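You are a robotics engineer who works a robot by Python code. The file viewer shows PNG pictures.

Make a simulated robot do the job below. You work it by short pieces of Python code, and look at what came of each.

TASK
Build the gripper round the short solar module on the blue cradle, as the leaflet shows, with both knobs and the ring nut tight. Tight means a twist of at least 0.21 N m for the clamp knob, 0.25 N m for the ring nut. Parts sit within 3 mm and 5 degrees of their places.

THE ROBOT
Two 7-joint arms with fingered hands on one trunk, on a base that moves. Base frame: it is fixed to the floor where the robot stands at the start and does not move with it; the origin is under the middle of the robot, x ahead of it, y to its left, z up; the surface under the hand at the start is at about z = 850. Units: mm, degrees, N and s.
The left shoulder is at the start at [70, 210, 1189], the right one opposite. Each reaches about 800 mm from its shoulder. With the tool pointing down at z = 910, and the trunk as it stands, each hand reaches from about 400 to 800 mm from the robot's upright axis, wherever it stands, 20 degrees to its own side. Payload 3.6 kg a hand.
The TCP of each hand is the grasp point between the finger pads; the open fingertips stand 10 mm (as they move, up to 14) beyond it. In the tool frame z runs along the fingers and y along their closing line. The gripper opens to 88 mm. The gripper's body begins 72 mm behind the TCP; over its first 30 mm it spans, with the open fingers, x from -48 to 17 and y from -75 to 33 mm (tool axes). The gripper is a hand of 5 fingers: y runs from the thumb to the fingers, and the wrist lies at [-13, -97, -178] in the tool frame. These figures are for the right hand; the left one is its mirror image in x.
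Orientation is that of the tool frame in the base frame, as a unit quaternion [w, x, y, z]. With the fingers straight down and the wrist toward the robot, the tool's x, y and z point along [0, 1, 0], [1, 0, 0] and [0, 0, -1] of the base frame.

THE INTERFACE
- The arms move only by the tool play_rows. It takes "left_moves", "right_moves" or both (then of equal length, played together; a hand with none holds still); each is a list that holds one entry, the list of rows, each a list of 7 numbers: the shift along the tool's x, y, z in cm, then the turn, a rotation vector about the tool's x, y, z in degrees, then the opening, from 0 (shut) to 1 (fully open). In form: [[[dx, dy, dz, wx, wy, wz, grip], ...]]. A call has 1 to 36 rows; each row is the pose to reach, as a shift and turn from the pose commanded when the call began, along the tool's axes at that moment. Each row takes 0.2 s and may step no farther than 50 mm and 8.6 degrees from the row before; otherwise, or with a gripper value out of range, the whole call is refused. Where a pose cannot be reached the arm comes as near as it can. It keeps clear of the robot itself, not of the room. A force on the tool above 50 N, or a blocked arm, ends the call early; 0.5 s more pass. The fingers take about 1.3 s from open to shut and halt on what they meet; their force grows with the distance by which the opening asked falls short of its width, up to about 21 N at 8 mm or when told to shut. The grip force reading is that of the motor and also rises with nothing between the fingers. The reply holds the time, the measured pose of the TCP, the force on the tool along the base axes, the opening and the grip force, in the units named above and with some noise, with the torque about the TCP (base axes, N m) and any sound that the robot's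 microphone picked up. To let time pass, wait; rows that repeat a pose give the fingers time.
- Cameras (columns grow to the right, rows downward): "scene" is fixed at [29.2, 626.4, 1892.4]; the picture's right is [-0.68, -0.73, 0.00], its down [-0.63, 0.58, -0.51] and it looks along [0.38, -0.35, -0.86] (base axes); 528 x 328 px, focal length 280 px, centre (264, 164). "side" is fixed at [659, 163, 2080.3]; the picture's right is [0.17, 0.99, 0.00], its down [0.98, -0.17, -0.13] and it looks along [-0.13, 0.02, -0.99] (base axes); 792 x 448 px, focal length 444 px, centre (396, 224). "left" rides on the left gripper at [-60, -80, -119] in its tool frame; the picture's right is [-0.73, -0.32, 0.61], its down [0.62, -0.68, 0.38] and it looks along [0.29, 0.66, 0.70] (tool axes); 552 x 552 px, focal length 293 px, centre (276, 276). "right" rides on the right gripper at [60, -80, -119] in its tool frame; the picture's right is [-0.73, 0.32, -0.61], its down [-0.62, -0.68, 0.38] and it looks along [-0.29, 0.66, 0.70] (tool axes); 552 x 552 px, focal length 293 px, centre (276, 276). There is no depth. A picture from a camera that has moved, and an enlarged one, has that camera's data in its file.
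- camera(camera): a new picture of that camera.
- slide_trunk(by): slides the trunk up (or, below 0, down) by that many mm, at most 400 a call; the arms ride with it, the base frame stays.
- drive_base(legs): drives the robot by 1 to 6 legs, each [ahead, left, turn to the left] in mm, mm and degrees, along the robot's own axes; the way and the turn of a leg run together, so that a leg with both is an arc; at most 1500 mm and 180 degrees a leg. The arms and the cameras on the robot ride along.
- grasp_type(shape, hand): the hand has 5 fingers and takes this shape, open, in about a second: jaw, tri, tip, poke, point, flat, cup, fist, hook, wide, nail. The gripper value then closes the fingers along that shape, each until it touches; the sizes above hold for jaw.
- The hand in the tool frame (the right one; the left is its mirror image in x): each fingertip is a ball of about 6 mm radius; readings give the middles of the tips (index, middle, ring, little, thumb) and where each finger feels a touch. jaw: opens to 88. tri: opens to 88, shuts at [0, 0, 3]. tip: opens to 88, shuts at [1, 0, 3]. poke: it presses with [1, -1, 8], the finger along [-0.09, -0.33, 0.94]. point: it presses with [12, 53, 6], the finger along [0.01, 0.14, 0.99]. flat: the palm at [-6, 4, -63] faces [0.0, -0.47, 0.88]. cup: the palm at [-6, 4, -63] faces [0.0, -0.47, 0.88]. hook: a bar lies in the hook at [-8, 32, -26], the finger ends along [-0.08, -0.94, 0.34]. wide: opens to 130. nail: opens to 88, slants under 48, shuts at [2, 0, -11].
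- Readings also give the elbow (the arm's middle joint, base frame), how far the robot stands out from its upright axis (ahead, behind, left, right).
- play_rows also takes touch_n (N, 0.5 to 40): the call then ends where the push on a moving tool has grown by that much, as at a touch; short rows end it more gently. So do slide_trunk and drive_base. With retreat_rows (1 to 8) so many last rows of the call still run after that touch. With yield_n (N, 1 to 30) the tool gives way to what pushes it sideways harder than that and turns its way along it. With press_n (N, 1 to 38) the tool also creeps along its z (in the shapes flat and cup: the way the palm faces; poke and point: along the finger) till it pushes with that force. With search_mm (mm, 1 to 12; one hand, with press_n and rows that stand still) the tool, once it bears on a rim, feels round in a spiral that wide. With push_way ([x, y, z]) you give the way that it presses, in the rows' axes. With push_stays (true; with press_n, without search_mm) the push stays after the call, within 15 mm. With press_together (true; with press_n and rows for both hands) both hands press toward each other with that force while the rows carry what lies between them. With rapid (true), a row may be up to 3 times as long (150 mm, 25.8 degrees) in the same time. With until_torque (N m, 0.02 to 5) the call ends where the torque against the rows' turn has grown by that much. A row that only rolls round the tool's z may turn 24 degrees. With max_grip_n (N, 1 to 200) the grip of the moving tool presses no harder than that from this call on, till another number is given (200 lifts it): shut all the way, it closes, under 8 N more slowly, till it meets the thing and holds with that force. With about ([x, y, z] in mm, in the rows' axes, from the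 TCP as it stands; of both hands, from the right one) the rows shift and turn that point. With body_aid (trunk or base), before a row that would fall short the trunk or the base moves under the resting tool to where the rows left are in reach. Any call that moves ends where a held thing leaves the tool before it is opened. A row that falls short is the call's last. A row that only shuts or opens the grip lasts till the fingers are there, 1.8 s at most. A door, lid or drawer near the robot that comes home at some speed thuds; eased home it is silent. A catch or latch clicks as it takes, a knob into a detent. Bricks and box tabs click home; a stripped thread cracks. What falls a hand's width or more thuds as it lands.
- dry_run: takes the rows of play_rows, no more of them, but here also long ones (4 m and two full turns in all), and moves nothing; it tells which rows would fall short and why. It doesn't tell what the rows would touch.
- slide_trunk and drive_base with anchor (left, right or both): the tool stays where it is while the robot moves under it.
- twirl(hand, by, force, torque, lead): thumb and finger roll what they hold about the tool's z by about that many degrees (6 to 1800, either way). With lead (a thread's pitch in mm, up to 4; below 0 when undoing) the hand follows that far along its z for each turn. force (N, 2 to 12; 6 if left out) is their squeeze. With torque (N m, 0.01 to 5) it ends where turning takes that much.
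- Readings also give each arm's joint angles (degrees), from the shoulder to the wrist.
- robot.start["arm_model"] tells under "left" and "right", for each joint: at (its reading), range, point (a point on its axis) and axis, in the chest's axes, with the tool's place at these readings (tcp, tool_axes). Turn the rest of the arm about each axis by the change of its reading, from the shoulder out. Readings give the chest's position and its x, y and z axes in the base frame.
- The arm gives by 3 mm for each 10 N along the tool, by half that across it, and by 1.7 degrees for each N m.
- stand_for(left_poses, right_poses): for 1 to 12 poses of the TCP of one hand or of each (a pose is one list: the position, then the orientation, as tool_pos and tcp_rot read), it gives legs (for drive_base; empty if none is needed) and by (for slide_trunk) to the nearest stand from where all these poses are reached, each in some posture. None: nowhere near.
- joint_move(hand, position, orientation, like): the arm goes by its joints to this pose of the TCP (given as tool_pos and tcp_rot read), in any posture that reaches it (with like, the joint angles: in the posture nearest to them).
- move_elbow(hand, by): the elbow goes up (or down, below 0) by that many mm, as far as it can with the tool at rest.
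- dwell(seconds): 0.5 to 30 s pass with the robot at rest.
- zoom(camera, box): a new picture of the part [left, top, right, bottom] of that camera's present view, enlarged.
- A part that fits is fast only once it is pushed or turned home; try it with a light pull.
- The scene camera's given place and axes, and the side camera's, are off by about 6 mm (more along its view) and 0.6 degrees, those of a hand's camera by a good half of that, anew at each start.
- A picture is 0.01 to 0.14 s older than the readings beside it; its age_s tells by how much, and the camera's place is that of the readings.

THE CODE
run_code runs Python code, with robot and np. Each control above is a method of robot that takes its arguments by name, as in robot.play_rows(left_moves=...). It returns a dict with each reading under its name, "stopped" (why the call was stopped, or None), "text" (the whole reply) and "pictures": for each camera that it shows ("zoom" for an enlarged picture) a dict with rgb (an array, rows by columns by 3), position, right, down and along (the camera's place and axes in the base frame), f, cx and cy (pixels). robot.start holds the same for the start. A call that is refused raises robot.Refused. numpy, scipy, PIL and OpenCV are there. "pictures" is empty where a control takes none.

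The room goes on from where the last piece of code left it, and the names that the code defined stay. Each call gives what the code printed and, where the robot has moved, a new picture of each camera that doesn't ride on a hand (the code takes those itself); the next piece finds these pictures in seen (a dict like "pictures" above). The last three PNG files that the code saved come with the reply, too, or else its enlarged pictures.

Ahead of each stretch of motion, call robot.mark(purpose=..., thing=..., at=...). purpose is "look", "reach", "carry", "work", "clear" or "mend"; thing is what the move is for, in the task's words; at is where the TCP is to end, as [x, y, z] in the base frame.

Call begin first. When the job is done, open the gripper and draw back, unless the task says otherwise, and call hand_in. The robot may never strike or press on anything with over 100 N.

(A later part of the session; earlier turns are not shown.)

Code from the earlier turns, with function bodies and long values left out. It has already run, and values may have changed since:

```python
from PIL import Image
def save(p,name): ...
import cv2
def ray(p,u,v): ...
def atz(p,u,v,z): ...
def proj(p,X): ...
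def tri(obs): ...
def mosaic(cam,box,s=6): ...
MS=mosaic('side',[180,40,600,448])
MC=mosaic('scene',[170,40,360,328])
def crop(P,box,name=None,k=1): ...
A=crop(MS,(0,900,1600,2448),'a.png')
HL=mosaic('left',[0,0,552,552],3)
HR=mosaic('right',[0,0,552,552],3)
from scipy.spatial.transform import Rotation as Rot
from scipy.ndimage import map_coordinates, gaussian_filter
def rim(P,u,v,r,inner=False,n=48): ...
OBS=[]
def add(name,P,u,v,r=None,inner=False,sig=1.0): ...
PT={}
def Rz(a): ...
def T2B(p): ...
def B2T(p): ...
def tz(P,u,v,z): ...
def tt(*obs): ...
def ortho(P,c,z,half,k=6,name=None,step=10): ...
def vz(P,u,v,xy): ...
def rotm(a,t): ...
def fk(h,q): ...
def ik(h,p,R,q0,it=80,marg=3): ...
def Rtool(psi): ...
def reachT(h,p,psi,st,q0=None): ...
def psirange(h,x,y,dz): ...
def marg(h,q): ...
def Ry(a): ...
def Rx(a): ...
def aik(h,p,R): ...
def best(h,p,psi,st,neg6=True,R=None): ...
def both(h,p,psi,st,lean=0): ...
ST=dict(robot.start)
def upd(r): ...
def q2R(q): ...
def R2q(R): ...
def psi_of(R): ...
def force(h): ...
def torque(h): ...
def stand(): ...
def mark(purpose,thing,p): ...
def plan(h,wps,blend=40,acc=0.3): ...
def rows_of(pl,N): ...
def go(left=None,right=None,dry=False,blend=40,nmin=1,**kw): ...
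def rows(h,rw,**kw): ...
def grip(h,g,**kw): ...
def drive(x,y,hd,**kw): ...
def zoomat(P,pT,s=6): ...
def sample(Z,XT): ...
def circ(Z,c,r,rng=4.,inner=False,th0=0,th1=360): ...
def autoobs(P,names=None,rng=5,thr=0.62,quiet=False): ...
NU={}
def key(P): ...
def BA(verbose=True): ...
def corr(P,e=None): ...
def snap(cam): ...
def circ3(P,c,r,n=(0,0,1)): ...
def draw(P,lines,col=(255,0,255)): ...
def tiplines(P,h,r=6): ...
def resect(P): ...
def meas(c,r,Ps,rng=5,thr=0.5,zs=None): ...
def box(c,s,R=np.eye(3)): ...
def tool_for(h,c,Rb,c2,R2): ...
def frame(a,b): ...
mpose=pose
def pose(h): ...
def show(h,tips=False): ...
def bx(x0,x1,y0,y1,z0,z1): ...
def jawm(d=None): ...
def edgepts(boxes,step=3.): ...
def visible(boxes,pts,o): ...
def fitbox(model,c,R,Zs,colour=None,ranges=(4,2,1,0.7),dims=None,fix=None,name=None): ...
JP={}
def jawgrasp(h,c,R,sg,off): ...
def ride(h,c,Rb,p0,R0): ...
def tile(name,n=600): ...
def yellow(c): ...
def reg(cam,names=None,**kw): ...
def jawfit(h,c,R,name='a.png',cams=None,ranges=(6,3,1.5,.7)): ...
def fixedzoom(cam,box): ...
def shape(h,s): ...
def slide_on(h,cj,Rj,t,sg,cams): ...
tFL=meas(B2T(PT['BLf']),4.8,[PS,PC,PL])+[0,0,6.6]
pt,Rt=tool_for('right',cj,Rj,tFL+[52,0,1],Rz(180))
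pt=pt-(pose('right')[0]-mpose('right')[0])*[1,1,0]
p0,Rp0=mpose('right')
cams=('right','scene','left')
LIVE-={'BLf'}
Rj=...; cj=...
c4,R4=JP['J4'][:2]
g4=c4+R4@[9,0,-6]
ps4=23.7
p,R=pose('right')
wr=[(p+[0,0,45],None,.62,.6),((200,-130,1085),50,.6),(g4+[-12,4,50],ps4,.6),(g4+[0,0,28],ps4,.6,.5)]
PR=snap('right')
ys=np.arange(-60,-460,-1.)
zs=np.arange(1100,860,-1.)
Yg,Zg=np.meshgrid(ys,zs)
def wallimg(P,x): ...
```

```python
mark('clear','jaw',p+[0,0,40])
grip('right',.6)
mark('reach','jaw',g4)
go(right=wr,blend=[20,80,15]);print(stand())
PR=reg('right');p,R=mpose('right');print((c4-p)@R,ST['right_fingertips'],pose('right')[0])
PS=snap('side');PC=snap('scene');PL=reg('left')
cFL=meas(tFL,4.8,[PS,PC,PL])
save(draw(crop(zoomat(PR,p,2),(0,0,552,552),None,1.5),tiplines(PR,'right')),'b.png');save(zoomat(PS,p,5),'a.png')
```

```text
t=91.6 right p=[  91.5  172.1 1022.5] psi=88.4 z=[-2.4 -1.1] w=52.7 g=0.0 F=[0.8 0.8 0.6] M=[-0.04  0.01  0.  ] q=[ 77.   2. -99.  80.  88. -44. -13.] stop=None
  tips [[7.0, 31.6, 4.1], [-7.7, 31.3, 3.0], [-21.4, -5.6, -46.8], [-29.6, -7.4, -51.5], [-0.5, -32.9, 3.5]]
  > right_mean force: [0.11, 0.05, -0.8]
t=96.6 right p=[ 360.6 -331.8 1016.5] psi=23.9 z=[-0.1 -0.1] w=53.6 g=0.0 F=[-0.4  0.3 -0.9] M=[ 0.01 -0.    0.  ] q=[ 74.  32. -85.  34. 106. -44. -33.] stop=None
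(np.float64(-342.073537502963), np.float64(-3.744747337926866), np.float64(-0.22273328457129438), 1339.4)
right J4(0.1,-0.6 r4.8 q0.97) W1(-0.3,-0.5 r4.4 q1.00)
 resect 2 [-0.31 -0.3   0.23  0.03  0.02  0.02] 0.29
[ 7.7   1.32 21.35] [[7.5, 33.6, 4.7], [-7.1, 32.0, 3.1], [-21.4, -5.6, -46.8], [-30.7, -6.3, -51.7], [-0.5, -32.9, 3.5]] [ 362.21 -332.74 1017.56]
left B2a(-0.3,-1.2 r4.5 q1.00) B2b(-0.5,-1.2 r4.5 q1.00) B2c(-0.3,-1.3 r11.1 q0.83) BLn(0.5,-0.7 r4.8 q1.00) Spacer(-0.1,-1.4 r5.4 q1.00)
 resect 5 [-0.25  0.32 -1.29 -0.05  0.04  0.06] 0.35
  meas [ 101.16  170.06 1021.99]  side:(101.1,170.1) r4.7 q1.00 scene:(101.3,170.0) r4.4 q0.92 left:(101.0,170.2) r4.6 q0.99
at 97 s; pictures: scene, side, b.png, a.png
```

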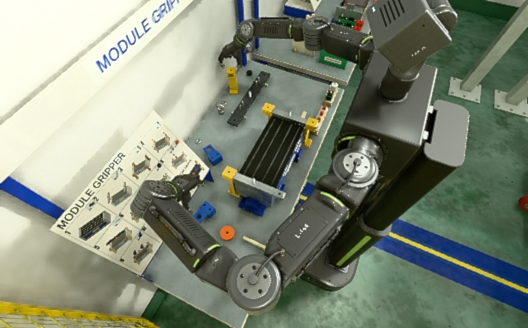

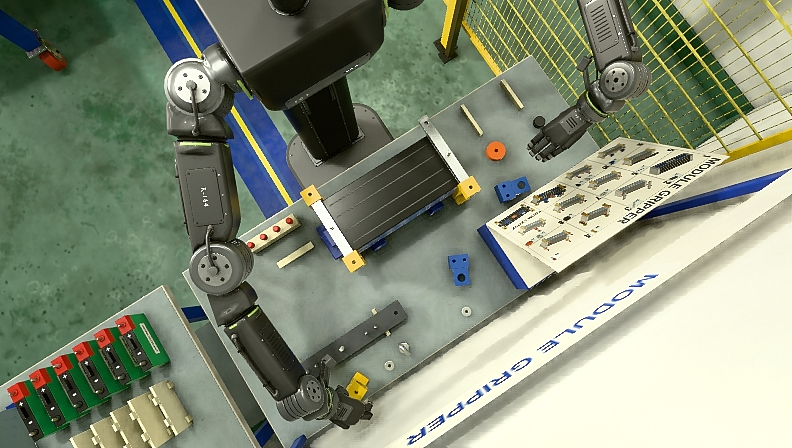

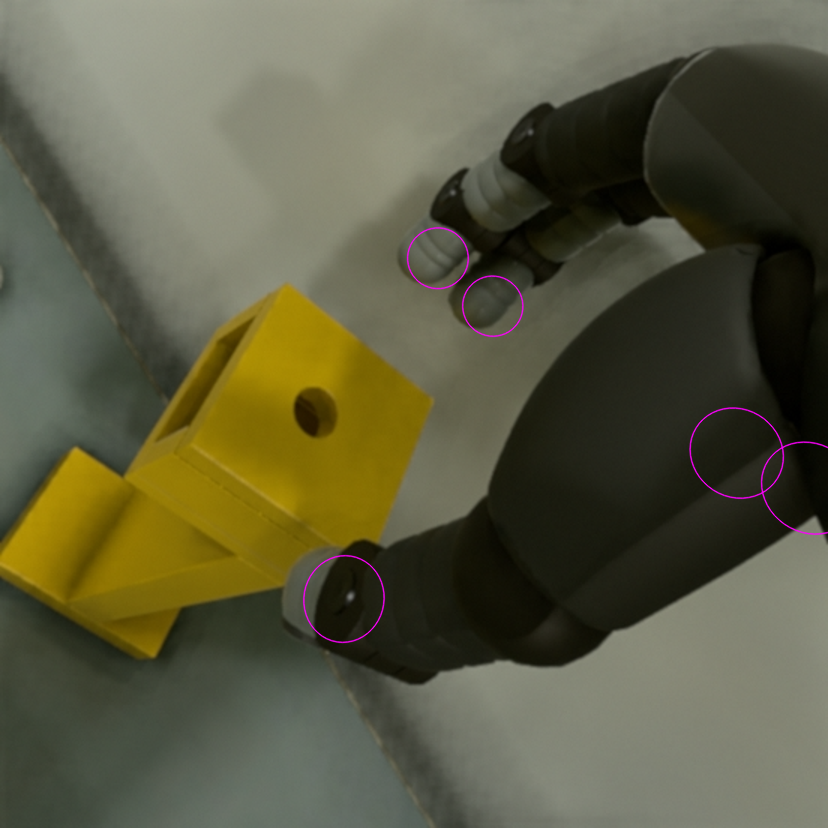

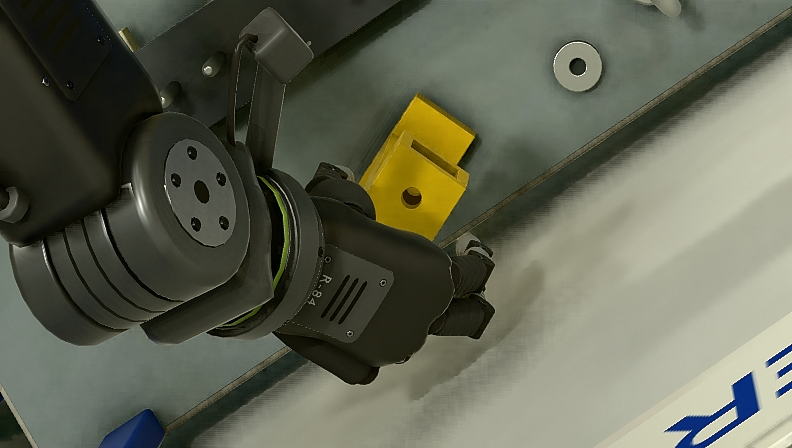

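```python
go(right=[(g4+[0.5,0,0],ps4,.56,.3)])
grip('right',0);LIVE-={'J4'}
cj,Rj=jawfit('right',c4,R4,cams=('right','side','scene'),ranges=(3,1.5,.7),name='b.png')
tNL=B2T(PT['BLn'])+[0,0,6.6]
p,R=pose('right');p0,Rp0=mpose('right');print('in hand',(cj-p0)@Rp0,stand())
if np.linalg.norm(cj-c4)<4 and ST['right_width']>25:
    mark('carry','jaw',tNL+[9,0,-5])
    wr=[(p+[-8,0,75],None,0,.7),((240,-130,1175),60,0)]
    go(right=wr,blend=[35])
    drive(-450,0,0);show('right')
    cj,Rj=jawfit('right',*ride('right',cj,Rj,p0,Rp0),cams=('right','scene','left'),ranges=(8,5,3,1.5,.7))
    p0,Rp0=mpose('right');print('in hand',(cj-p0)@Rp0)
```

```text
t=97.8 right p=[ 364.1 -332.1  987.6] psi=23.9 z=[-0.2 -0.1] w=49.8 g=0.1 F=[-0.3  0.2  0.2] M=[-0.04 -0.03 -0.03] q=[ 71.  24. -80.  16. 110. -45. -46.] stop=None
t=99.6 right p=[ 364.3 -332.2  987.6] psi=23.9 z=[-0.2 -0.2] w=29.1 g=21.2 F=[-1.  -0.5  0.7] M=[-0.02  0.03 -0.02] q=[ 71.  24. -80.  16. 110. -45. -46.] stop=None
  tips [[7.0, 21.0, 3.7], [-6.9, 21.2, 2.8], [-21.5, -5.8, -51.5], [-31.6, -5.8, -57.1], [-0.4, -23.3, 2.2]]
  > right_mean force: [-0.25, -0.02, 0.09]
  > right_touch: [[6.8, 17.7, 2.9], [-7.1, 17.8, 2.5], -, -, [-0.3, -20.3, 2.2]]
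 resect 1 [ 0.26 -0.23  0.13  0.03  0.04  0.01] 0.14
  fit [ 359.02 -323.64  995.8 ] yaw,pitch,roll [-66.74  -0.03  -0.42] n [145, 108, 157] inl 0.95 
in hand [ 9.94 -1.37 -8.21] (np.float64(-342.1656405969721), np.float64(-3.705798396042097), np.float64(-0.22273328457129438), 1339.4)
t=101.4 right p=[ 328.7 -278.8 1093.9] psi=32.7 z=[ 0.3 -0.5] w=3.2 g=0.1 F=[-0.  -0.1  0.2] M=[ 0.01 -0.01  0.01] q=[ 83.  44. -91.  63.  99. -47. -19.] stop=stopped in row 7 (right hand): the held thing left the tool; the commanded pose is now the measured one
  > heard: thud
  > stopped in row 7 (right hand): the held thing left the tool; the commanded pose is now the measured one
stand [-445.1   -3.7   -0.2 1344.1] None
t=103.5 right p=[ 220.2 -273.8 1093.7] psi=32.9 z=[ 0.2 -0.6] w=0.0 g=20.6 F=[-0.6  0.  -0.4] M=[-0.06 -0.04  0.01] q=[ 83.  44. -91.  63.  98. -46. -18.] stop=None
 resect 5 [ 0.42 -0.09  0.61  0.02  0.04 -0.08] 0.87
 resect 2 [ 0.61 -0.16 -0.36  0.03  0.13  0.  ] 0.19
  fit [ 208.42 -267.29 1101.47] yaw,pitch,roll [-64.99   3.99   4.15] n [21, 0, 8] inl 0.89 
in hand [11.71 -6.38 -7.89]
at 108 s; pictures: scene, side, b.png, a.png
```

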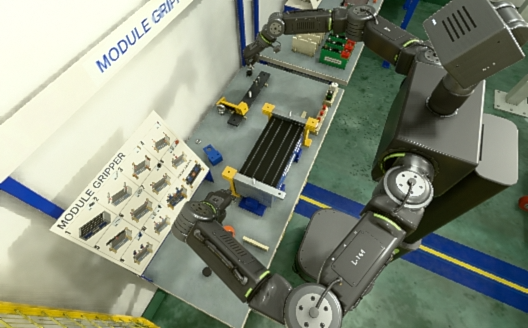

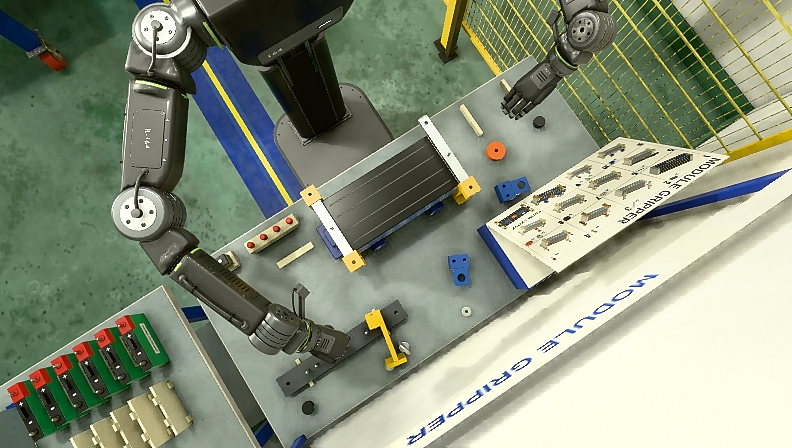

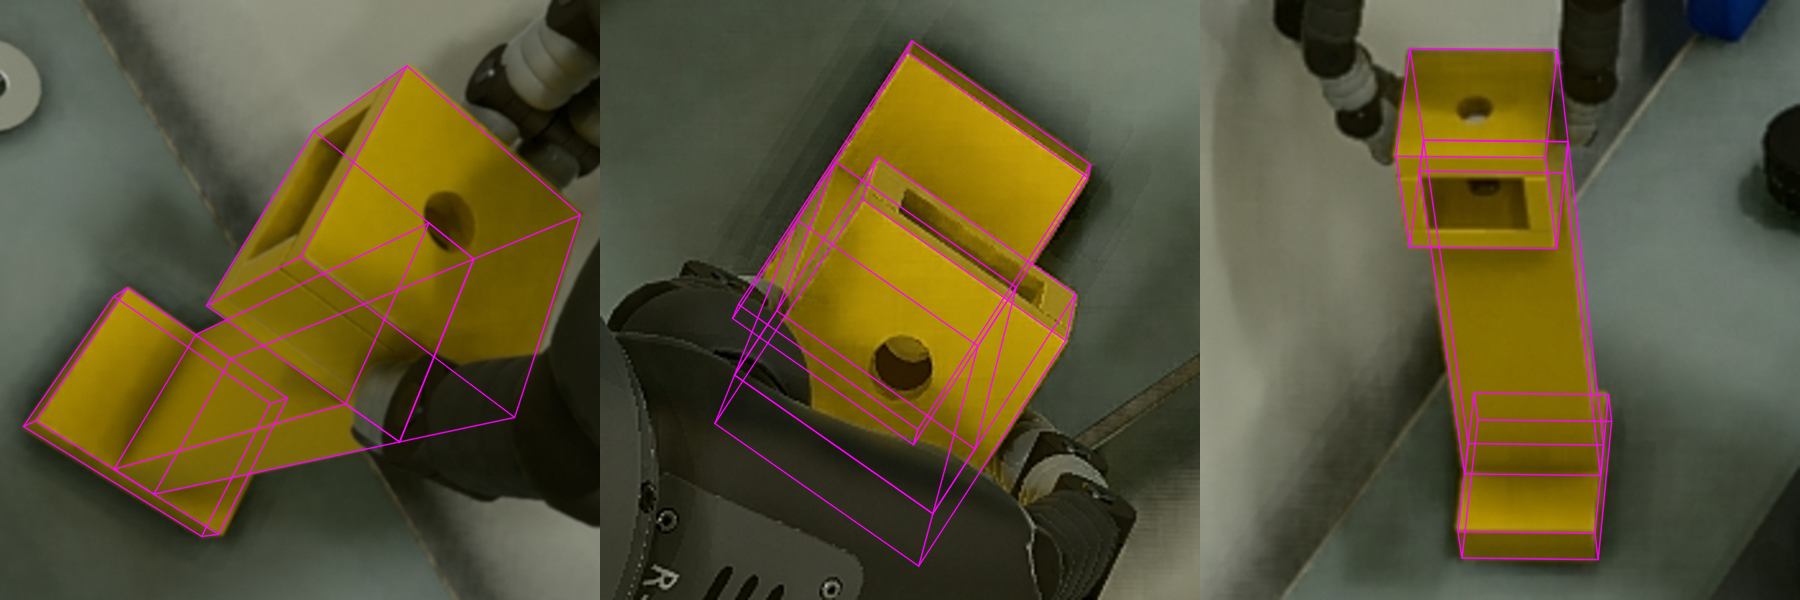

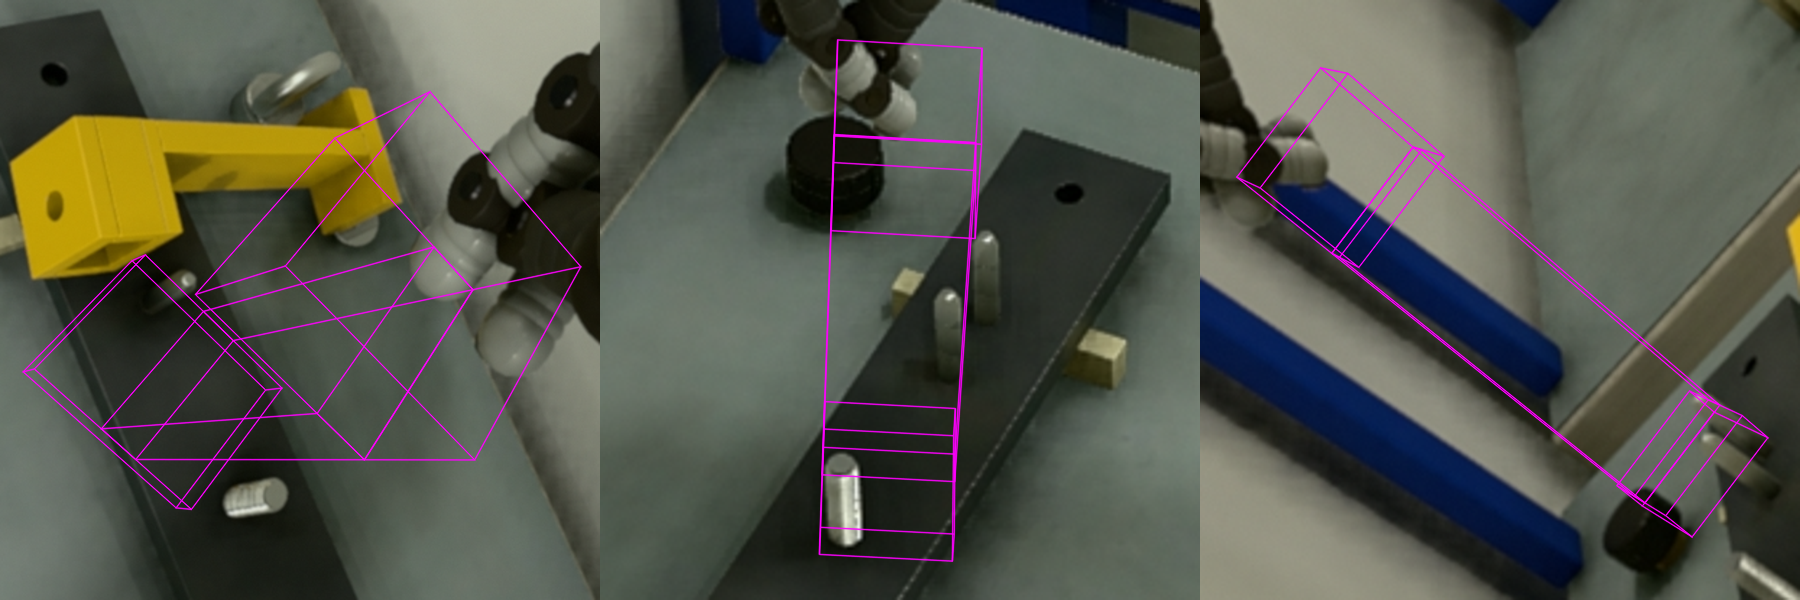

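```python
_go=go
def go(*a,**k):
    r=_go(*a,**k)
    if r and r['stopped'] and not(('touch_n' in k or 'until_torque' in k or 'press_n' in k) and 'left the tool' not in r['stopped']): raise Exception('STOP '+r['stopped'])
    return r
PS=snap('side');PC=snap('scene')
kk=key(snap('right'));OBS[:]=[o for o in OBS if key(o['P'])!=kk];NU.pop(kk,None)
PR=snap('right');autoobs(PR);autoobs(PS);autoobs(PC)
c=np.array([305,-215,880])
Zs_=crop(zoomat(PS,c,6),(180,0,628,448),None,2.5);Zc_=crop(zoomat(PC,c,6),(100,0,428,328),None,3);Zr_=crop(zoomat(PR,c,2.6),(0,0,552,552),None,2)
save(Zs_,'a.png');save(Zc_,'b.png');save(Zr_,'c.png')
```

```text
right B1a(-0.9,0.3 r4.5 q0.96) B1b(-0.8,0.3 r4.5 q0.93) B1c(-0.7,0.6 r11.3 q0.83) SpL(-1.8,0.5 r4.7 q0.97) W2(-0.8,0.0 r4.3 q0.86)
side B1a(0.0,0.1 r4.5 q0.99) B1b(0.1,0.1 r4.5 q1.00) B1c(0.2,0.2 r11.1 q0.75) B2a(0.0,-0.0 r4.6 q1.00) B2b(-0.0,-0.1 r4.6 q1.00) B2c(0.1,0.0 r11.2 q0.82) BLn(-0.1,-0.1 r4.9 q1.00) SpL(-1.0,0.6 r4.9 q0.99) SpR(-0.1,0.6 r4.8 q1.00) Spacer(-0.0,0.1 r5.4 q1.00) W2(0.1,-0.0 r4.4 q0.99)
scene B1a(0.1,0.0 r4.2 q0.83) B1b(0.2,0.0 r4.2 q0.93) BLn(-0.1,-0.1 r4.4 q0.97)
at 108 s; pictures: a.png, b.png, c.png
```

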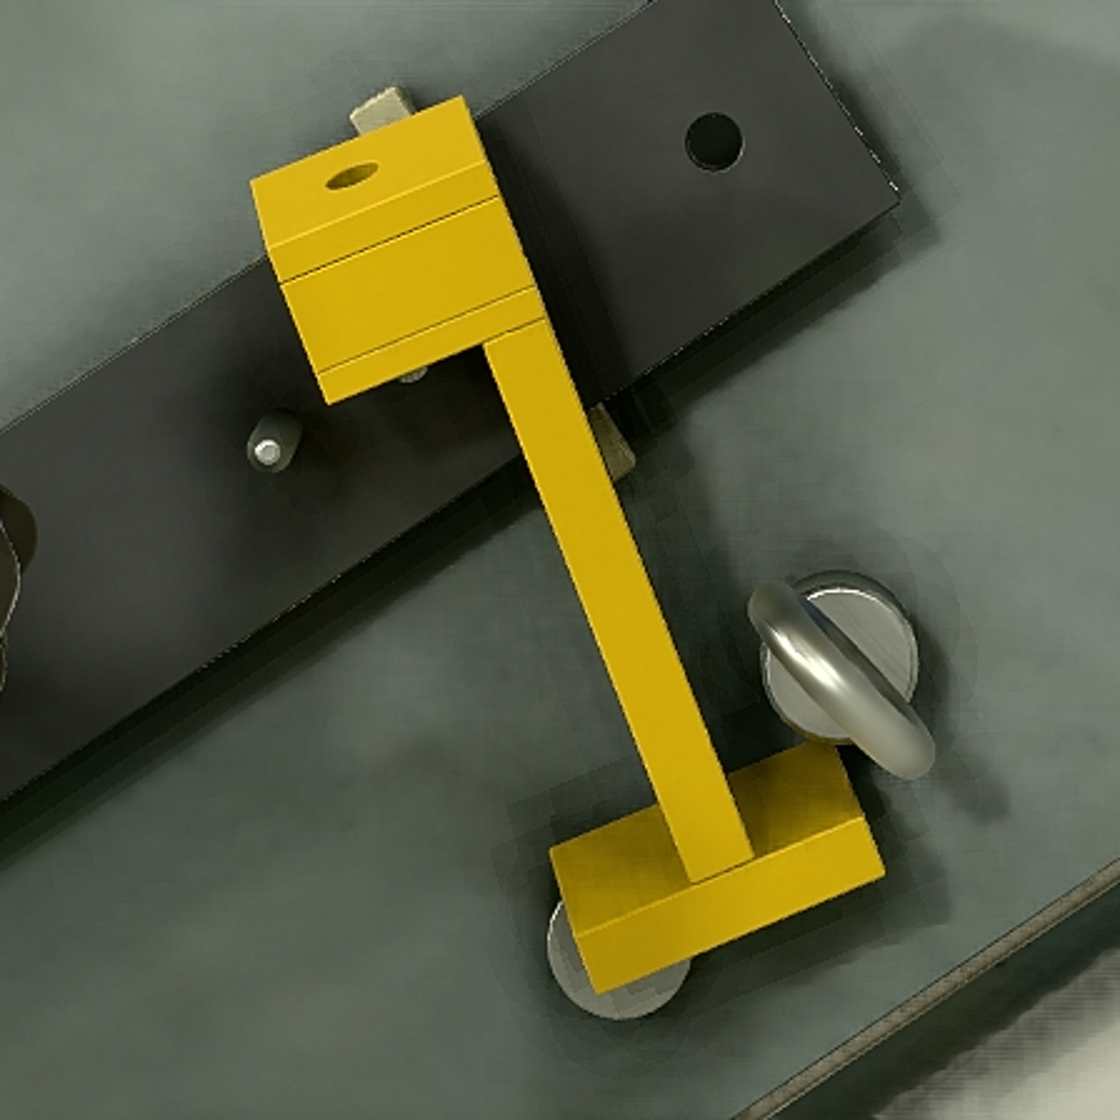

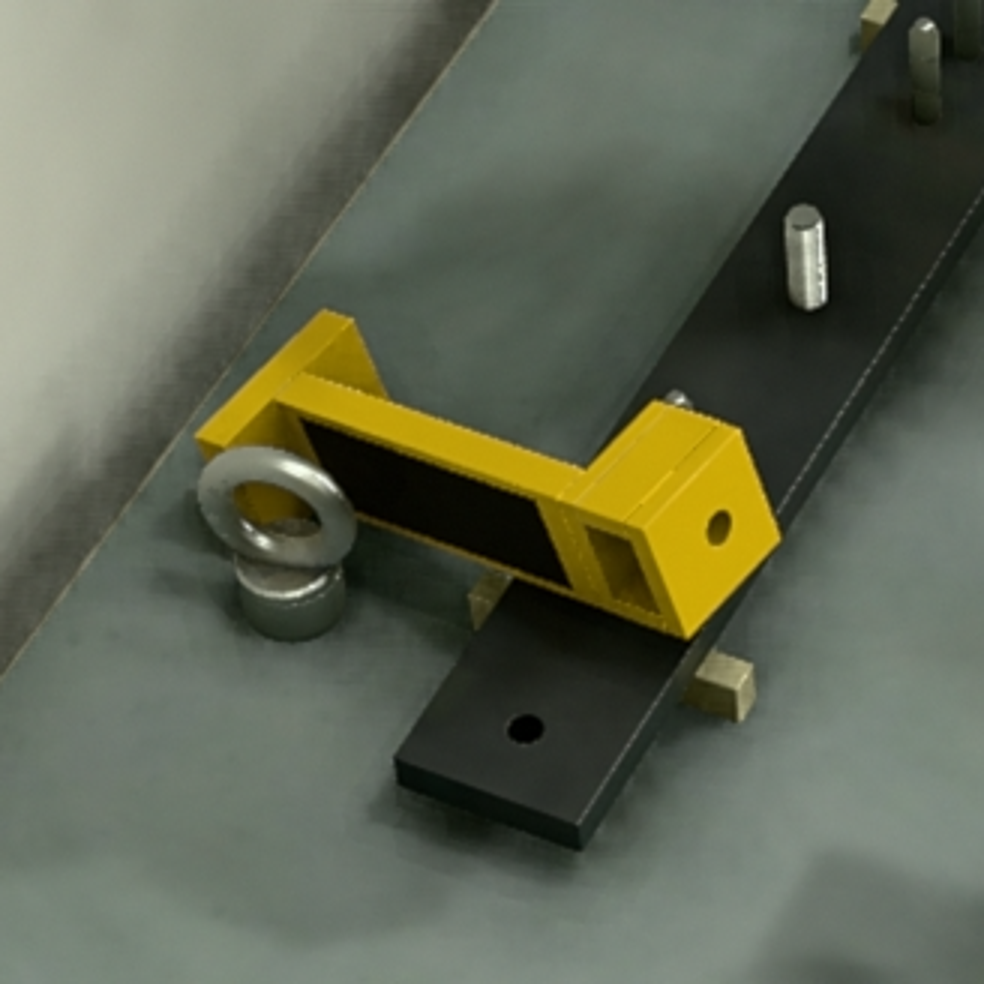

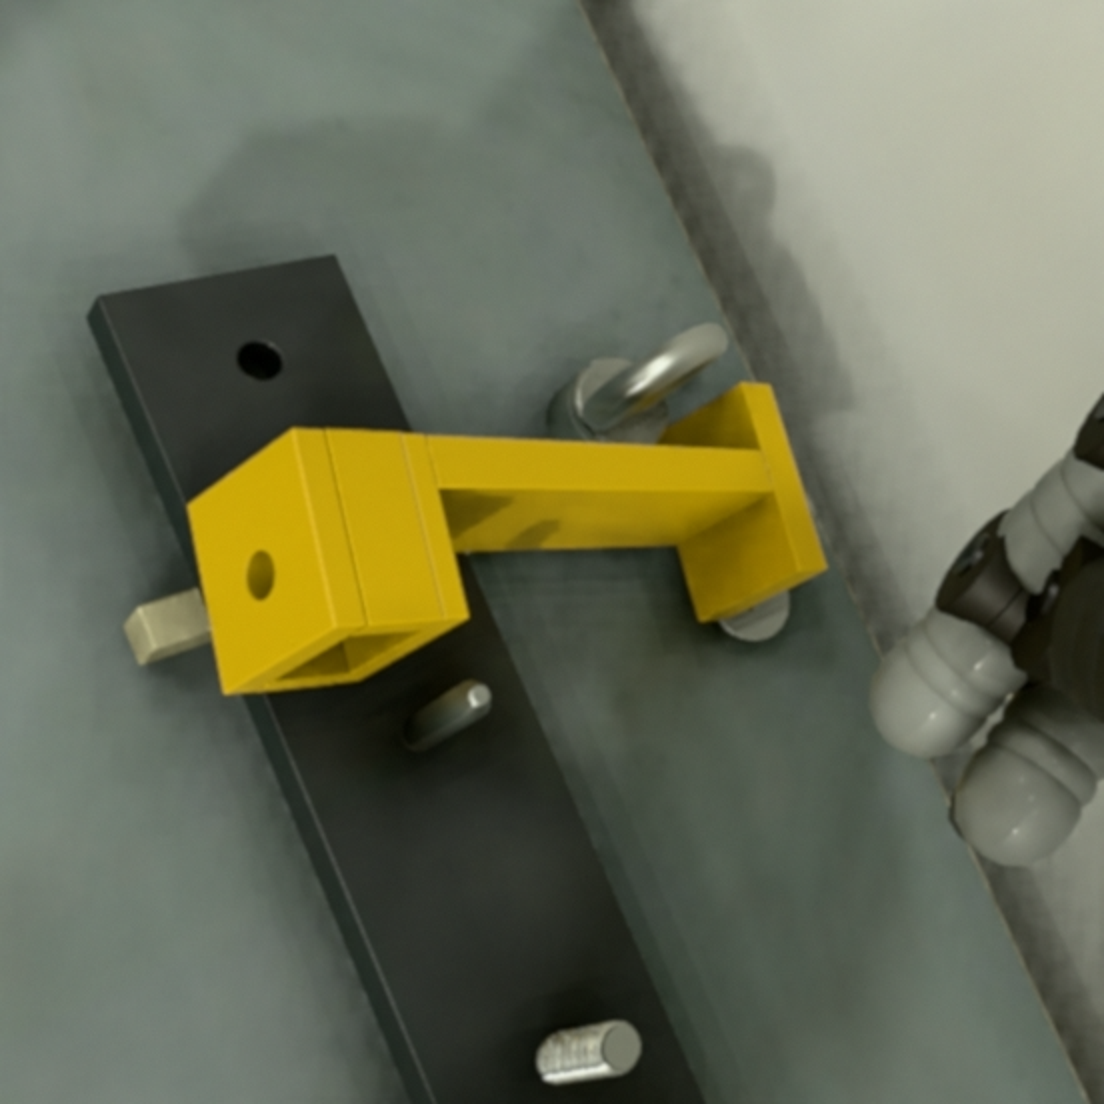

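```python
OBS[:]=OBS[:-19]
LIVE-={'SpL','SpR','W1'}
autoobs(PR,quiet=True);resect(PR)
W_=np.array([tt((Zs_,*a),(Zr_,*b))[0] for a,b in[((463,96),(188,507)),((488,161),(294,428)),((270,249),(333,629)),((250,182),(224,694)),((885,872),(770,386)),((598,994),(827,568))]]);print(W_)
for s in(1,-1):
    Lc=np.array([[22.4,-19*s,0],[22.4,19*s,0],[-17.4,19*s,0],[-17.4,-19*s,0],[42,19*s,-145.6],[-11.3,19*s,-145.6]])
    Rr,res=Rot.align_vectors(W_-W_.mean(0),Lc-Lc.mean(0));print(s,res)
    if res<6: Rl=Rr.as_matrix();cl=W_.mean(0)-Rl@Lc.mean(0)
cl,Rl=fitbox(jawm,cl,Rl,[Zs_,Zc_,Zr_],yellow,(3,1.5,.7),name='a.png');print(cl,Rl.T)
for z in(-45,-60,-76): print(z,cl+Rl@[16.5,0,z])
print('ring',tt((Zs_,838,662),(Zc_,290,560)), 'ring near',tt((Zs_,775,605),(Zr_,600,410)))
print(stand());show('right');show('left')
```

```text
resect 4 [ 0.16 -0.    0.37 -0.01  0.06  0.  ] 0.38
[[ 229.79 -182.58  889.52]
 [ 240.05 -182.6   927.02]
 [ 232.26 -221.63  926.64]
 [ 221.78 -221.6   892.43]
 [ 381.39 -193.18  888.16]
 [ 370.93 -245.53  890.79]]
1 74.58255284806403
-1 2.0281049777478524
  fit [ 230.25 -204.69  910.5 ] yaw,pitch,roll [ 78.56   2.57 -74.6 ] n [149, 130, 165] inl 0.93 
[ 230.25 -204.69  910.5 ] [[ 0.2   0.98 -0.04]
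 [-0.27  0.01 -0.96]
 [-0.94  0.2   0.27]]
-45 [ 275.93 -197.67  897.83]
-60 [ 290.07 -200.72  893.85]
-76 [ 305.15 -203.96  889.61]
ring (array([ 349.69, -181.53,  866.63]), array([0.8, 0.5])) ring near (array([ 333.95, -184.79,  880.42]), array([1.3, 0.9]))
(np.float64(-445.09789941343126), np.float64(-3.7155421869361), np.float64(-0.22273328457129438), 1344.1)
t=103.5 right p=[ 220.2 -273.8 1093.7] psi=32.9 z=[ 0.2 -0.6] w=0.0 g=20.6 F=[-0.6  0.  -0.4] M=[-0.06 -0.04  0.01] q=[ 83.  44. -91.  63.  98. -46. -18.] stop=None
t=103.5 left p=[   2.3  342.7 1139.9] psi=-85.5 z=[-0.1  0. ] w=70.2 g=0.2 F=[ 0.  -1.  -0.1] M=[0.03 0.01 0.01] q=[ 89.  78. -93.  96. 125. -73. -74.] stop=None
at 108 s; pictures: a.png
```

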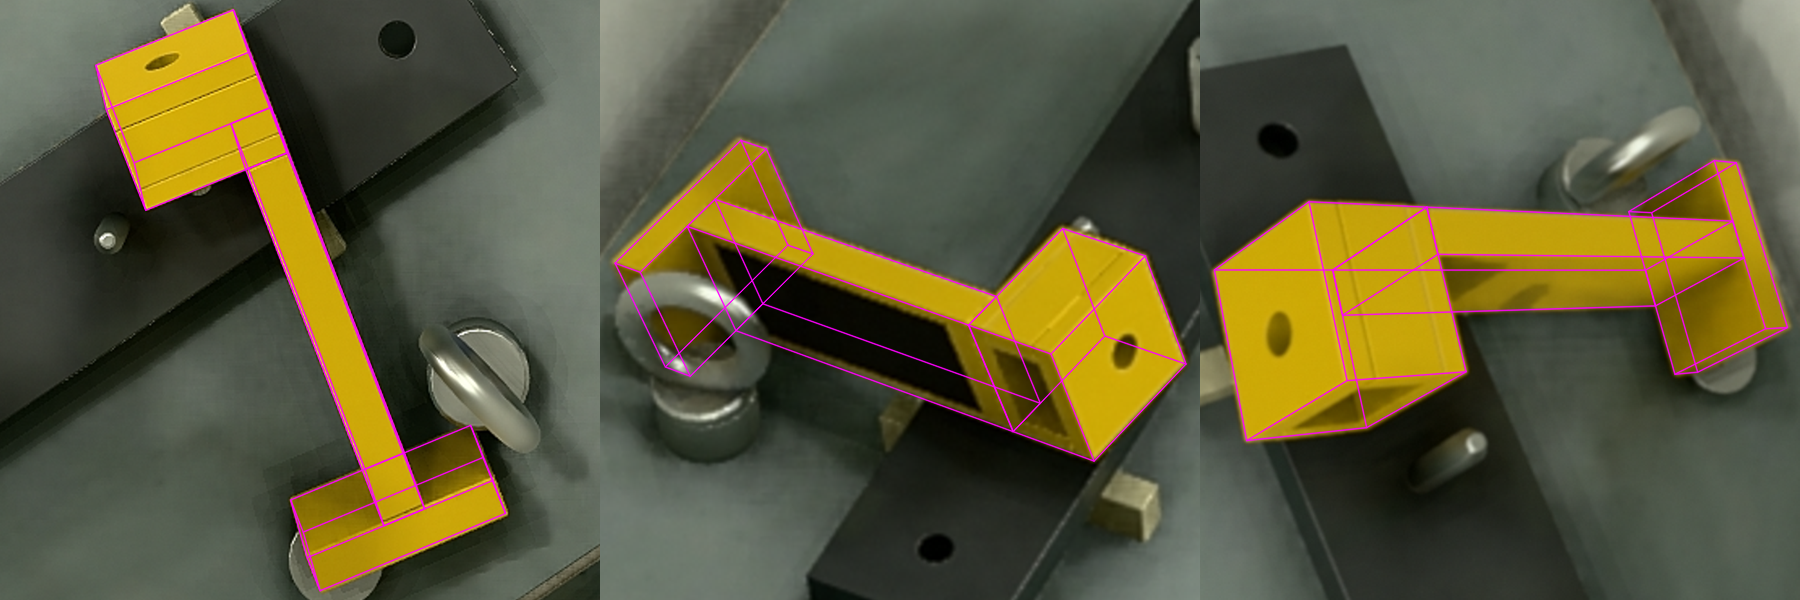

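```python
beta=66
u=Rl[:,2];dn=Rl[:,1];b_=np.radians(beta)
zt=dn*np.sin(b_)-u*np.cos(b_);yt=Rl[:,0];Rg=np.stack([np.cross(yt,zt),yt,zt],1)
gp=cl+Rl@[16.8,0,-70]-zt*1.0
print(gp,Rg.T)
Hrel=Rl.T@Rg;prel=Rl.T@(gp-cl)
def toolpose(c,yaw): R=Rz(yaw);return np.array(c)+R@prel,R@Hrel
def bestR(h,p,R,st):
    pc=(np.array(p,float)-[st[0],st[1],st[3]])@Rz(st[2]);r,m=aik(h,pc,Rz(-st[2])@R)
    if r is None: return str(round(m))
    Q,el=r;mm=np.where((Q[:,5]<0)&(Q[:,2]*(1 if h=='right' else 1)<20),m,-99);i=mm.argmax();return f'{mm[i]:.0f} {Q[i].round(0)} el{el[i].round(0)}'
for st in[(-335,0,0,1244),(-335,0,0,1344),(-320,0,0,1300),(-350,0,10,1300),(-350,0,15,1344)]: print('pick',st,bestR('right',gp,Rg,st))
for c,yaw in[((-55,262,995.5),-45),((-55,262,995.5),-60),((150,-300,995.5),-30),((80,-320,995.5),-30),((150,0,995.5),-20)]:
    p,R=toolpose(c,yaw);print(c,yaw,'wrist',(p+R@[-13,-97,-178]).round())
    for st in[(-335,0,0,1244),(-450,0,0,1344),(-520,0,0,1244),(-500,150,0,1300),(-500,150,15,1300),(-500,250,0,1300)]: print('   ',st,bestR('right',p,R,st))
```

```text
[ 299.42 -202.38  892.17] [[-0.97  0.19 -0.15]
 [ 0.2   0.98 -0.04]
 [ 0.14 -0.07 -0.99]]
pick (-335, 0, 0, 1244) 32 [  79.   31. -106.   50.  132.  -48.  -83.] el[ 338. -345.  -62.]
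pick (-335, 0, 0, 1344) -4
pick (-320, 0, 0, 1300) 35 [ 70.  30. -99.  46. 128. -46. -86.] el[ 329. -338. -100.]
pick (-350, 0, 10, 1300) 34 [ 66.  42. -93.  48. 126. -47. -87.] el[ 294. -393. -100.]
pick (-350, 0, 15, 1344) 35 [ 56.  45. -81.  44. 123. -46. -91.] el[ 267. -405. -131.]
(-55, 262, 995.5) -45 wrist [-231.  199.  986.]
    (-335, 0, 0, 1244) 4 [ -7. -19. -78.  83. -78. -76. 149.] el[  41.  -85. -280.]
    (-450, 0, 0, 1344) 0 [ 14. -23. -76.  51. -66. -66. 172.] el[ 142.  -66. -261.]
    (-520, 0, 0, 1244) 4 [ 33. -19. -81.  66. -41. -75. 160.] el[ 224.  -85. -233.]
    (-500, 150, 0, 1300) 25 [  5.   2. -57.  93. -59. -56. 147.] el[ 110. -196. -304.]
    (-500, 150, 15, 1300) 25 [ -9.   2. -39. 102. -66. -52. 144.] el[  44. -204. -307.]
    (-500, 250, 0, 1300) 34 [ -6.  12. -43. 106. -53. -45. 138.] el[  59. -254. -305.]
(-55, 262, 995.5) -60 wrist [-241.  247.  986.]
    (-335, 0, 0, 1244) -6 [-12. -29. -74.  69. -89. -85. 159.] el[  23.  -37. -250.]
    (-450, 0, 0, 1344) -16 [  22.  -39.  -90.   22.  -49.  -80. -170.] el[ 148.    5. -204.]
    (-520, 0, 0, 1244) -7 [ 33. -30. -82.  50. -42. -87. 169.] el[ 210.  -33. -207.]
    (-500, 150, 0, 1300) 14 [ -0.  -9. -53.  85. -73. -65. 153.] el[  84. -137. -298.]
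    (-500, 150, 15, 1300) 16 [ -8.  -7. -39.  96. -78. -65. 152.] el[  46. -155. -302.]
    (-500, 250, 0, 1300) 24 [-10.   1. -41. 102. -69. -54. 145.] el[  37. -194. -306.]
(150, -300, 995.5) -30 wrist [  -4. -406.  986.]
    (-335, 0, 0, 1244) 41 [  42.   78.  -86.  103.  -81.  -22. -131.] el[ 131. -504.  -68.]
    (-450, 0, 0, 1344) 50 [ 18.  29. -11.  55. 114. -27. -16.] el[ 180. -353. -248.]
    (-520, 0, 0, 1244) 55 [ 34.  37. -28.  57. 105. -23.  10.] el[ 231. -383. -195.]
    (-500, 150, 0, 1300) -33
    (-500, 150, 15, 1300) -14
    (-500, 250, 0, 1300) -93
(80, -320, 995.5) -30 wrist [ -74. -426.  986.]
    (-335, 0, 0, 1244) 33 [  36.   87.  -89.  111.  -89.  -31. -125.] el[  93. -515.  -35.]
    (-450, 0, 0, 1344) 53 [  2.  32.  -2.  72. 111. -28. -11.] el[ 106. -372. -259.]
    (-520, 0, 0, 1244) 61 [ 17.  46. -21.  76. 101. -20.  19.] el[ 159. -424. -202.]
    (-500, 150, 0, 1300) 8 [ 43.  39. -12.  10. 126. -57. -36.] el[ 253. -397. -159.]
    (-500, 150, 15, 1300) 29 [  5.  50.  14.  36. 133. -52. -28.] el[ 111. -450. -189.]
    (-500, 250, 0, 1300) -66
(150, 0, 995.5) -20 wrist [  17. -131.  986.]
    (-335, 0, 0, 1244) 34 [ 24.  36. -60. 110. -16. -34. 134.] el[ 186. -371. -234.]
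    (-450, 0, 0, 1344) 38 [ 30.  16. -52.  62. -23.  -5. 134.] el[ 234. -273. -251.]
    (-520, 0, 0, 1244) 43 [ 49.  20. -66.  62.  11. -11. 120.] el[ 301. -288. -184.]
    (-500, 150, 0, 1300) 50 [ 34.  27. -40.  57. 113. -16.  -0.] el[ 244. -332. -221.]
    (-500, 150, 15, 1300) 61 [ 12.  40. -18.  73. 103. -14.  11.] el[ 146. -398. -231.]
    (-500, 250, 0, 1300) 43 [ 34.  29. -27.  45. 119. -33. -15.] el[ 245. -346. -211.]
at 108 s; pictures: none, as the robot has not moved
```

```python
mark('mend','jaw',gp)
drive(-315,0,0,anchor='right');show('right');show('left')
zt=Rg[:,2]
wr=[(gp-zt*75+[-10,-8,0],Rg,.4),(gp-zt*38,Rg,.38,.5)]
go(right=wr+[(gp,Rg,.36,.3)],dry=True)
go(right=wr)
PR=reg('right');p,R=mpose('right');print((gp-p)@R,ST['right_fingertips'])
save(draw(crop(zoomat(PR,p,1.8),(0,0,552,552),None,2),tiplines(PR,'right')),'b.png')
```

```text
stand [-328.2    1.6   -0.  1342.3] None
t=111.4 right p=[ 219.6 -271.8 1095.2] psi=33.3 z=[ 0.5 -0.5] w=0.0 g=20.7 F=[-0.4 -0.2  0.6] M=[ 0.01  0.01 -0.02] q=[ 85.  68. -96. 103.  82. -43.   4.] stop=None
t=111.4 left p=[ 127.   349.9 1139.9] psi=-85.3 z=[-0.1  0.1] w=70.2 g=0.0 F=[-0.  -0.6 -0.6] M=[ 0.01 -0.01  0.01] q=[ 89.  78. -93.  95. 125. -74. -74.] stop=None
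12 rows: every row is in reach
right fingertips at the last pose, as now bent (base frame): [[790.0, 117.0, 892.0], [804.0, 115.0, 897.0], [807.0, 123.0, 950.0], [817.0, 123.0, 955.0], [791.0, 138.0, 899.0]]
t=114.7 right p=[ 293.3 -201.2  931.1] psi=78.6 z=[ 8.1 -4. ] w=12.3 g=0.0 F=[ 0.2  0.2 -0.2] M=[-0.01  0.   -0.01] q=[ 64.  33. -87.  52. 114. -48. -81.] stop=None
right B1a(1.5,0.2 r4.5 q0.82) B1b(1.6,0.3 r4.4 q0.82) B1c(2.0,1.1 r11.3 q0.75) W2(2.5,0.0 r4.4 q0.74)
 resect 4 [-0.59 -0.61  0.22  0.1  -0.12 -0.02] 0.57
[-0.25  1.68 39.39] [[5.6, -0.3, -3.1], [-8.0, -0.3, -6.1], [-21.3, -6.6, -46.6], [-30.3, -6.4, -52.4], [1.1, 11.9, -8.5]]
at 118 s; pictures: scene, side, b.png
```

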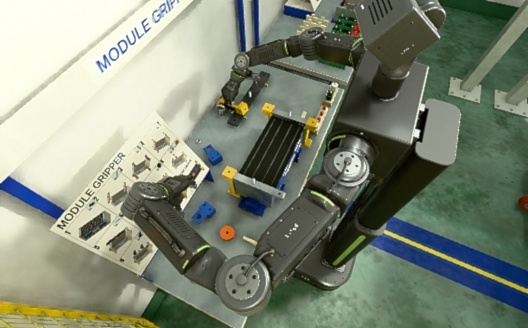

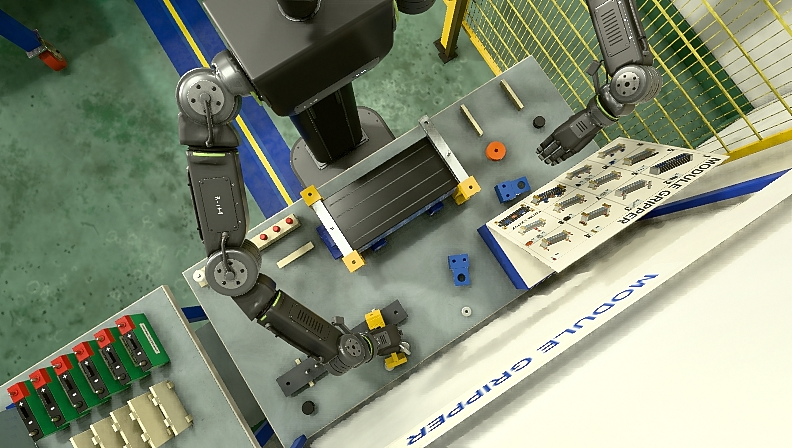

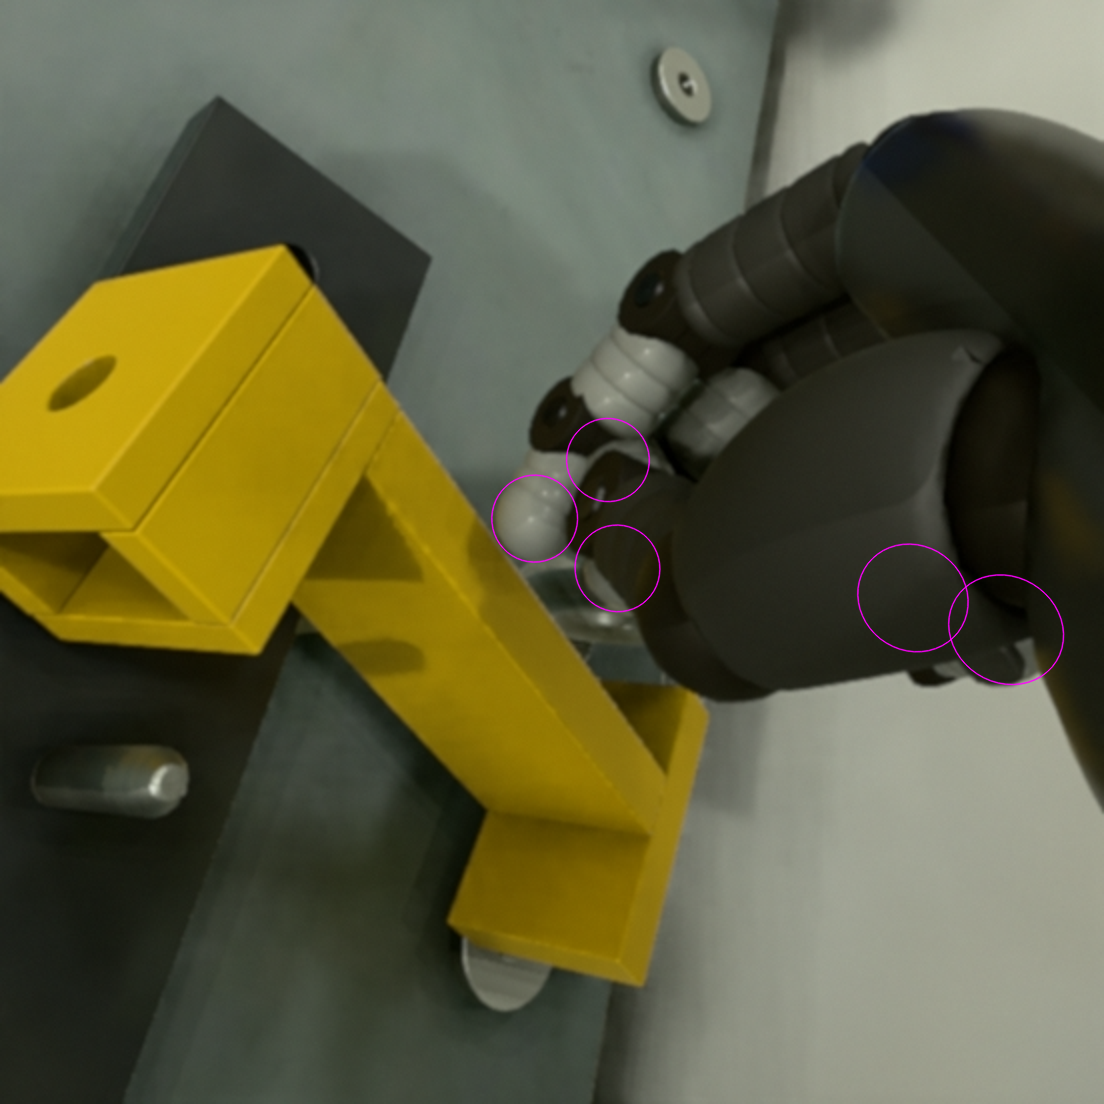

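```python
shape('right','tri')
PR=snap('right');p,R=mpose('right')
save(draw(crop(zoomat(PR,p,1.8),(0,0,552,552),None,1.5),tiplines(PR,'right')),'b.png')
```

```text
t=121.3 right p=[ 293.4 -201.2  931.1] psi=78.6 z=[ 8.1 -4. ] w=81.1 g=0.1 F=[-0.1  0.6  0.4] M=[ 0.01 -0.02 -0.01] q=[ 64.  33. -87.  52. 114. -48. -81.] stop=None
  tips [[8.4, 45.4, 4.0], [-7.3, 46.3, 3.3], [-21.3, -6.6, -46.6], [-30.3, -6.4, -52.4], [-1.7, -46.1, 2.7]]
at 121 s; pictures: scene, side, b.png
```

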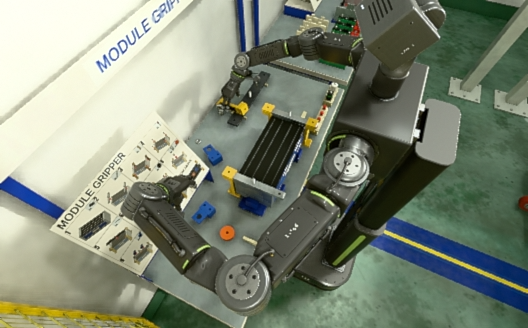

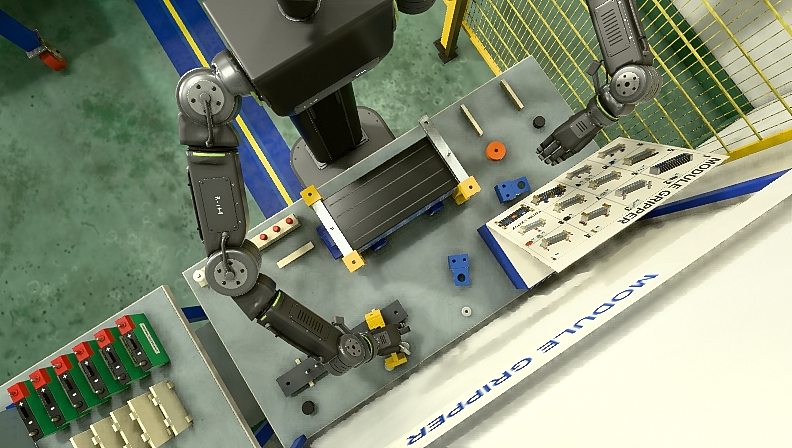

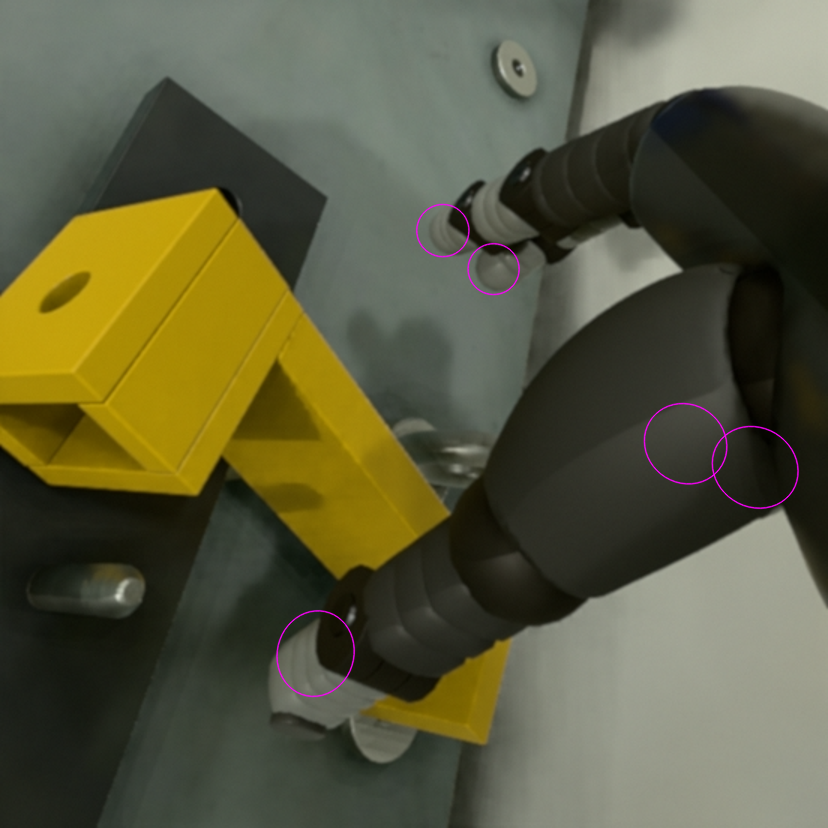

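```python
go(right=[(gp-zt*18,Rg,.45,.2),(gp,Rg,.38,.2)]);print(stand())
grip('right',0)
c1,R1=jawfit('right',cl,Rl,cams=('right','side','scene'),ranges=(3,1.5,.7),name='b.png')
p0,Rp0=mpose('right');print('in hand',(c1-p0)@Rp0)
if 2<ST['right_width']<16:
    p,R=pose('right')
    go(right=[(p+[-1,-5,12],None,0,.2),(p+[-8,-14,50],None,0,.3)],blend=6)
    c1,R1=jawfit('right',*ride('right',c1,R1,p0,Rp0),cams=('right','side','scene'),ranges=(8,4,2,1,.7))
    p0,Rp0=mpose('right');print('in hand',(c1-p0)@Rp0,R1[:,2]@Rp0)
```

```text
t=123.0 right p=[ 299.  -202.6  891.3] psi=78.6 z=[ 7.9 -4.1] w=31.6 g=0.0 F=[0.2 0.5 0.2] M=[-0.04 -0.01  0.04] q=[ 60.  26. -83.  37. 117. -50. -91.] stop=None
(np.float64(-328.2988685238622), np.float64(1.6132835052278014), np.float64(-0.022733284571295087), 1343.4)
t=124.7 right p=[ 298.9 -203.1  891.3] psi=78.6 z=[ 8.2 -4.2] w=5.2 g=20.7 F=[ 1.1 -0.5  0.3] M=[ 0.01 -0.03  0.01] q=[ 60.  26. -83.  37. 117. -50. -91.] stop=None
  tips [[6.8, 9.1, 3.3], [-7.0, 9.1, 4.7], [-21.4, -6.3, -47.8], [-29.9, -6.8, -52.9], [1.0, -8.9, 3.2]]
  > right_mean force: [0.1, -0.05, -0.07]
  > right_touch: [[6.7, 6.0, 2.6], [-6.9, 6.2, 3.7], -, -, [0.5, -5.3, 2.6]]
 resect 4 [-0.28  0.01  0.16  0.01 -0.05 -0.01] 0.62
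  fit [ 230.27 -204.19  911.59] yaw,pitch,roll [ 78.57   3.53 -74.49] n [118, 112, 105] inl 0.96 
in hand [ 63.23 -15.44 -29.71]
t=126.3 right p=[ 291.7 -218.3  942.2] psi=78.5 z=[ 7.9 -4.2] w=4.2 g=21.4 F=[-0.1 -0.1 -2.7] M=[0.02 0.04 0.01] q=[ 66.  36. -87.  54. 115. -49. -81.] stop=None
  > right_touch: [[7.3, 4.4, 2.9], [-4.1, 6.3, 2.9], -, -, [-0.2, -7.4, 3.5]]
 resect 4 [-0.08  0.11  0.17 -0.02 -0.02 -0.  ] 0.37
  fit [ 224.9  -225.5   968.47] yaw,pitch,roll [ 83.57   2.53 -68.78] n [124, 140, 131] inl 0.94 
in hand [ 59.51 -21.5  -34.63] [ 0.87 -0.08 -0.49]
at 126 s; pictures: scene, side, b.png, a.png
```

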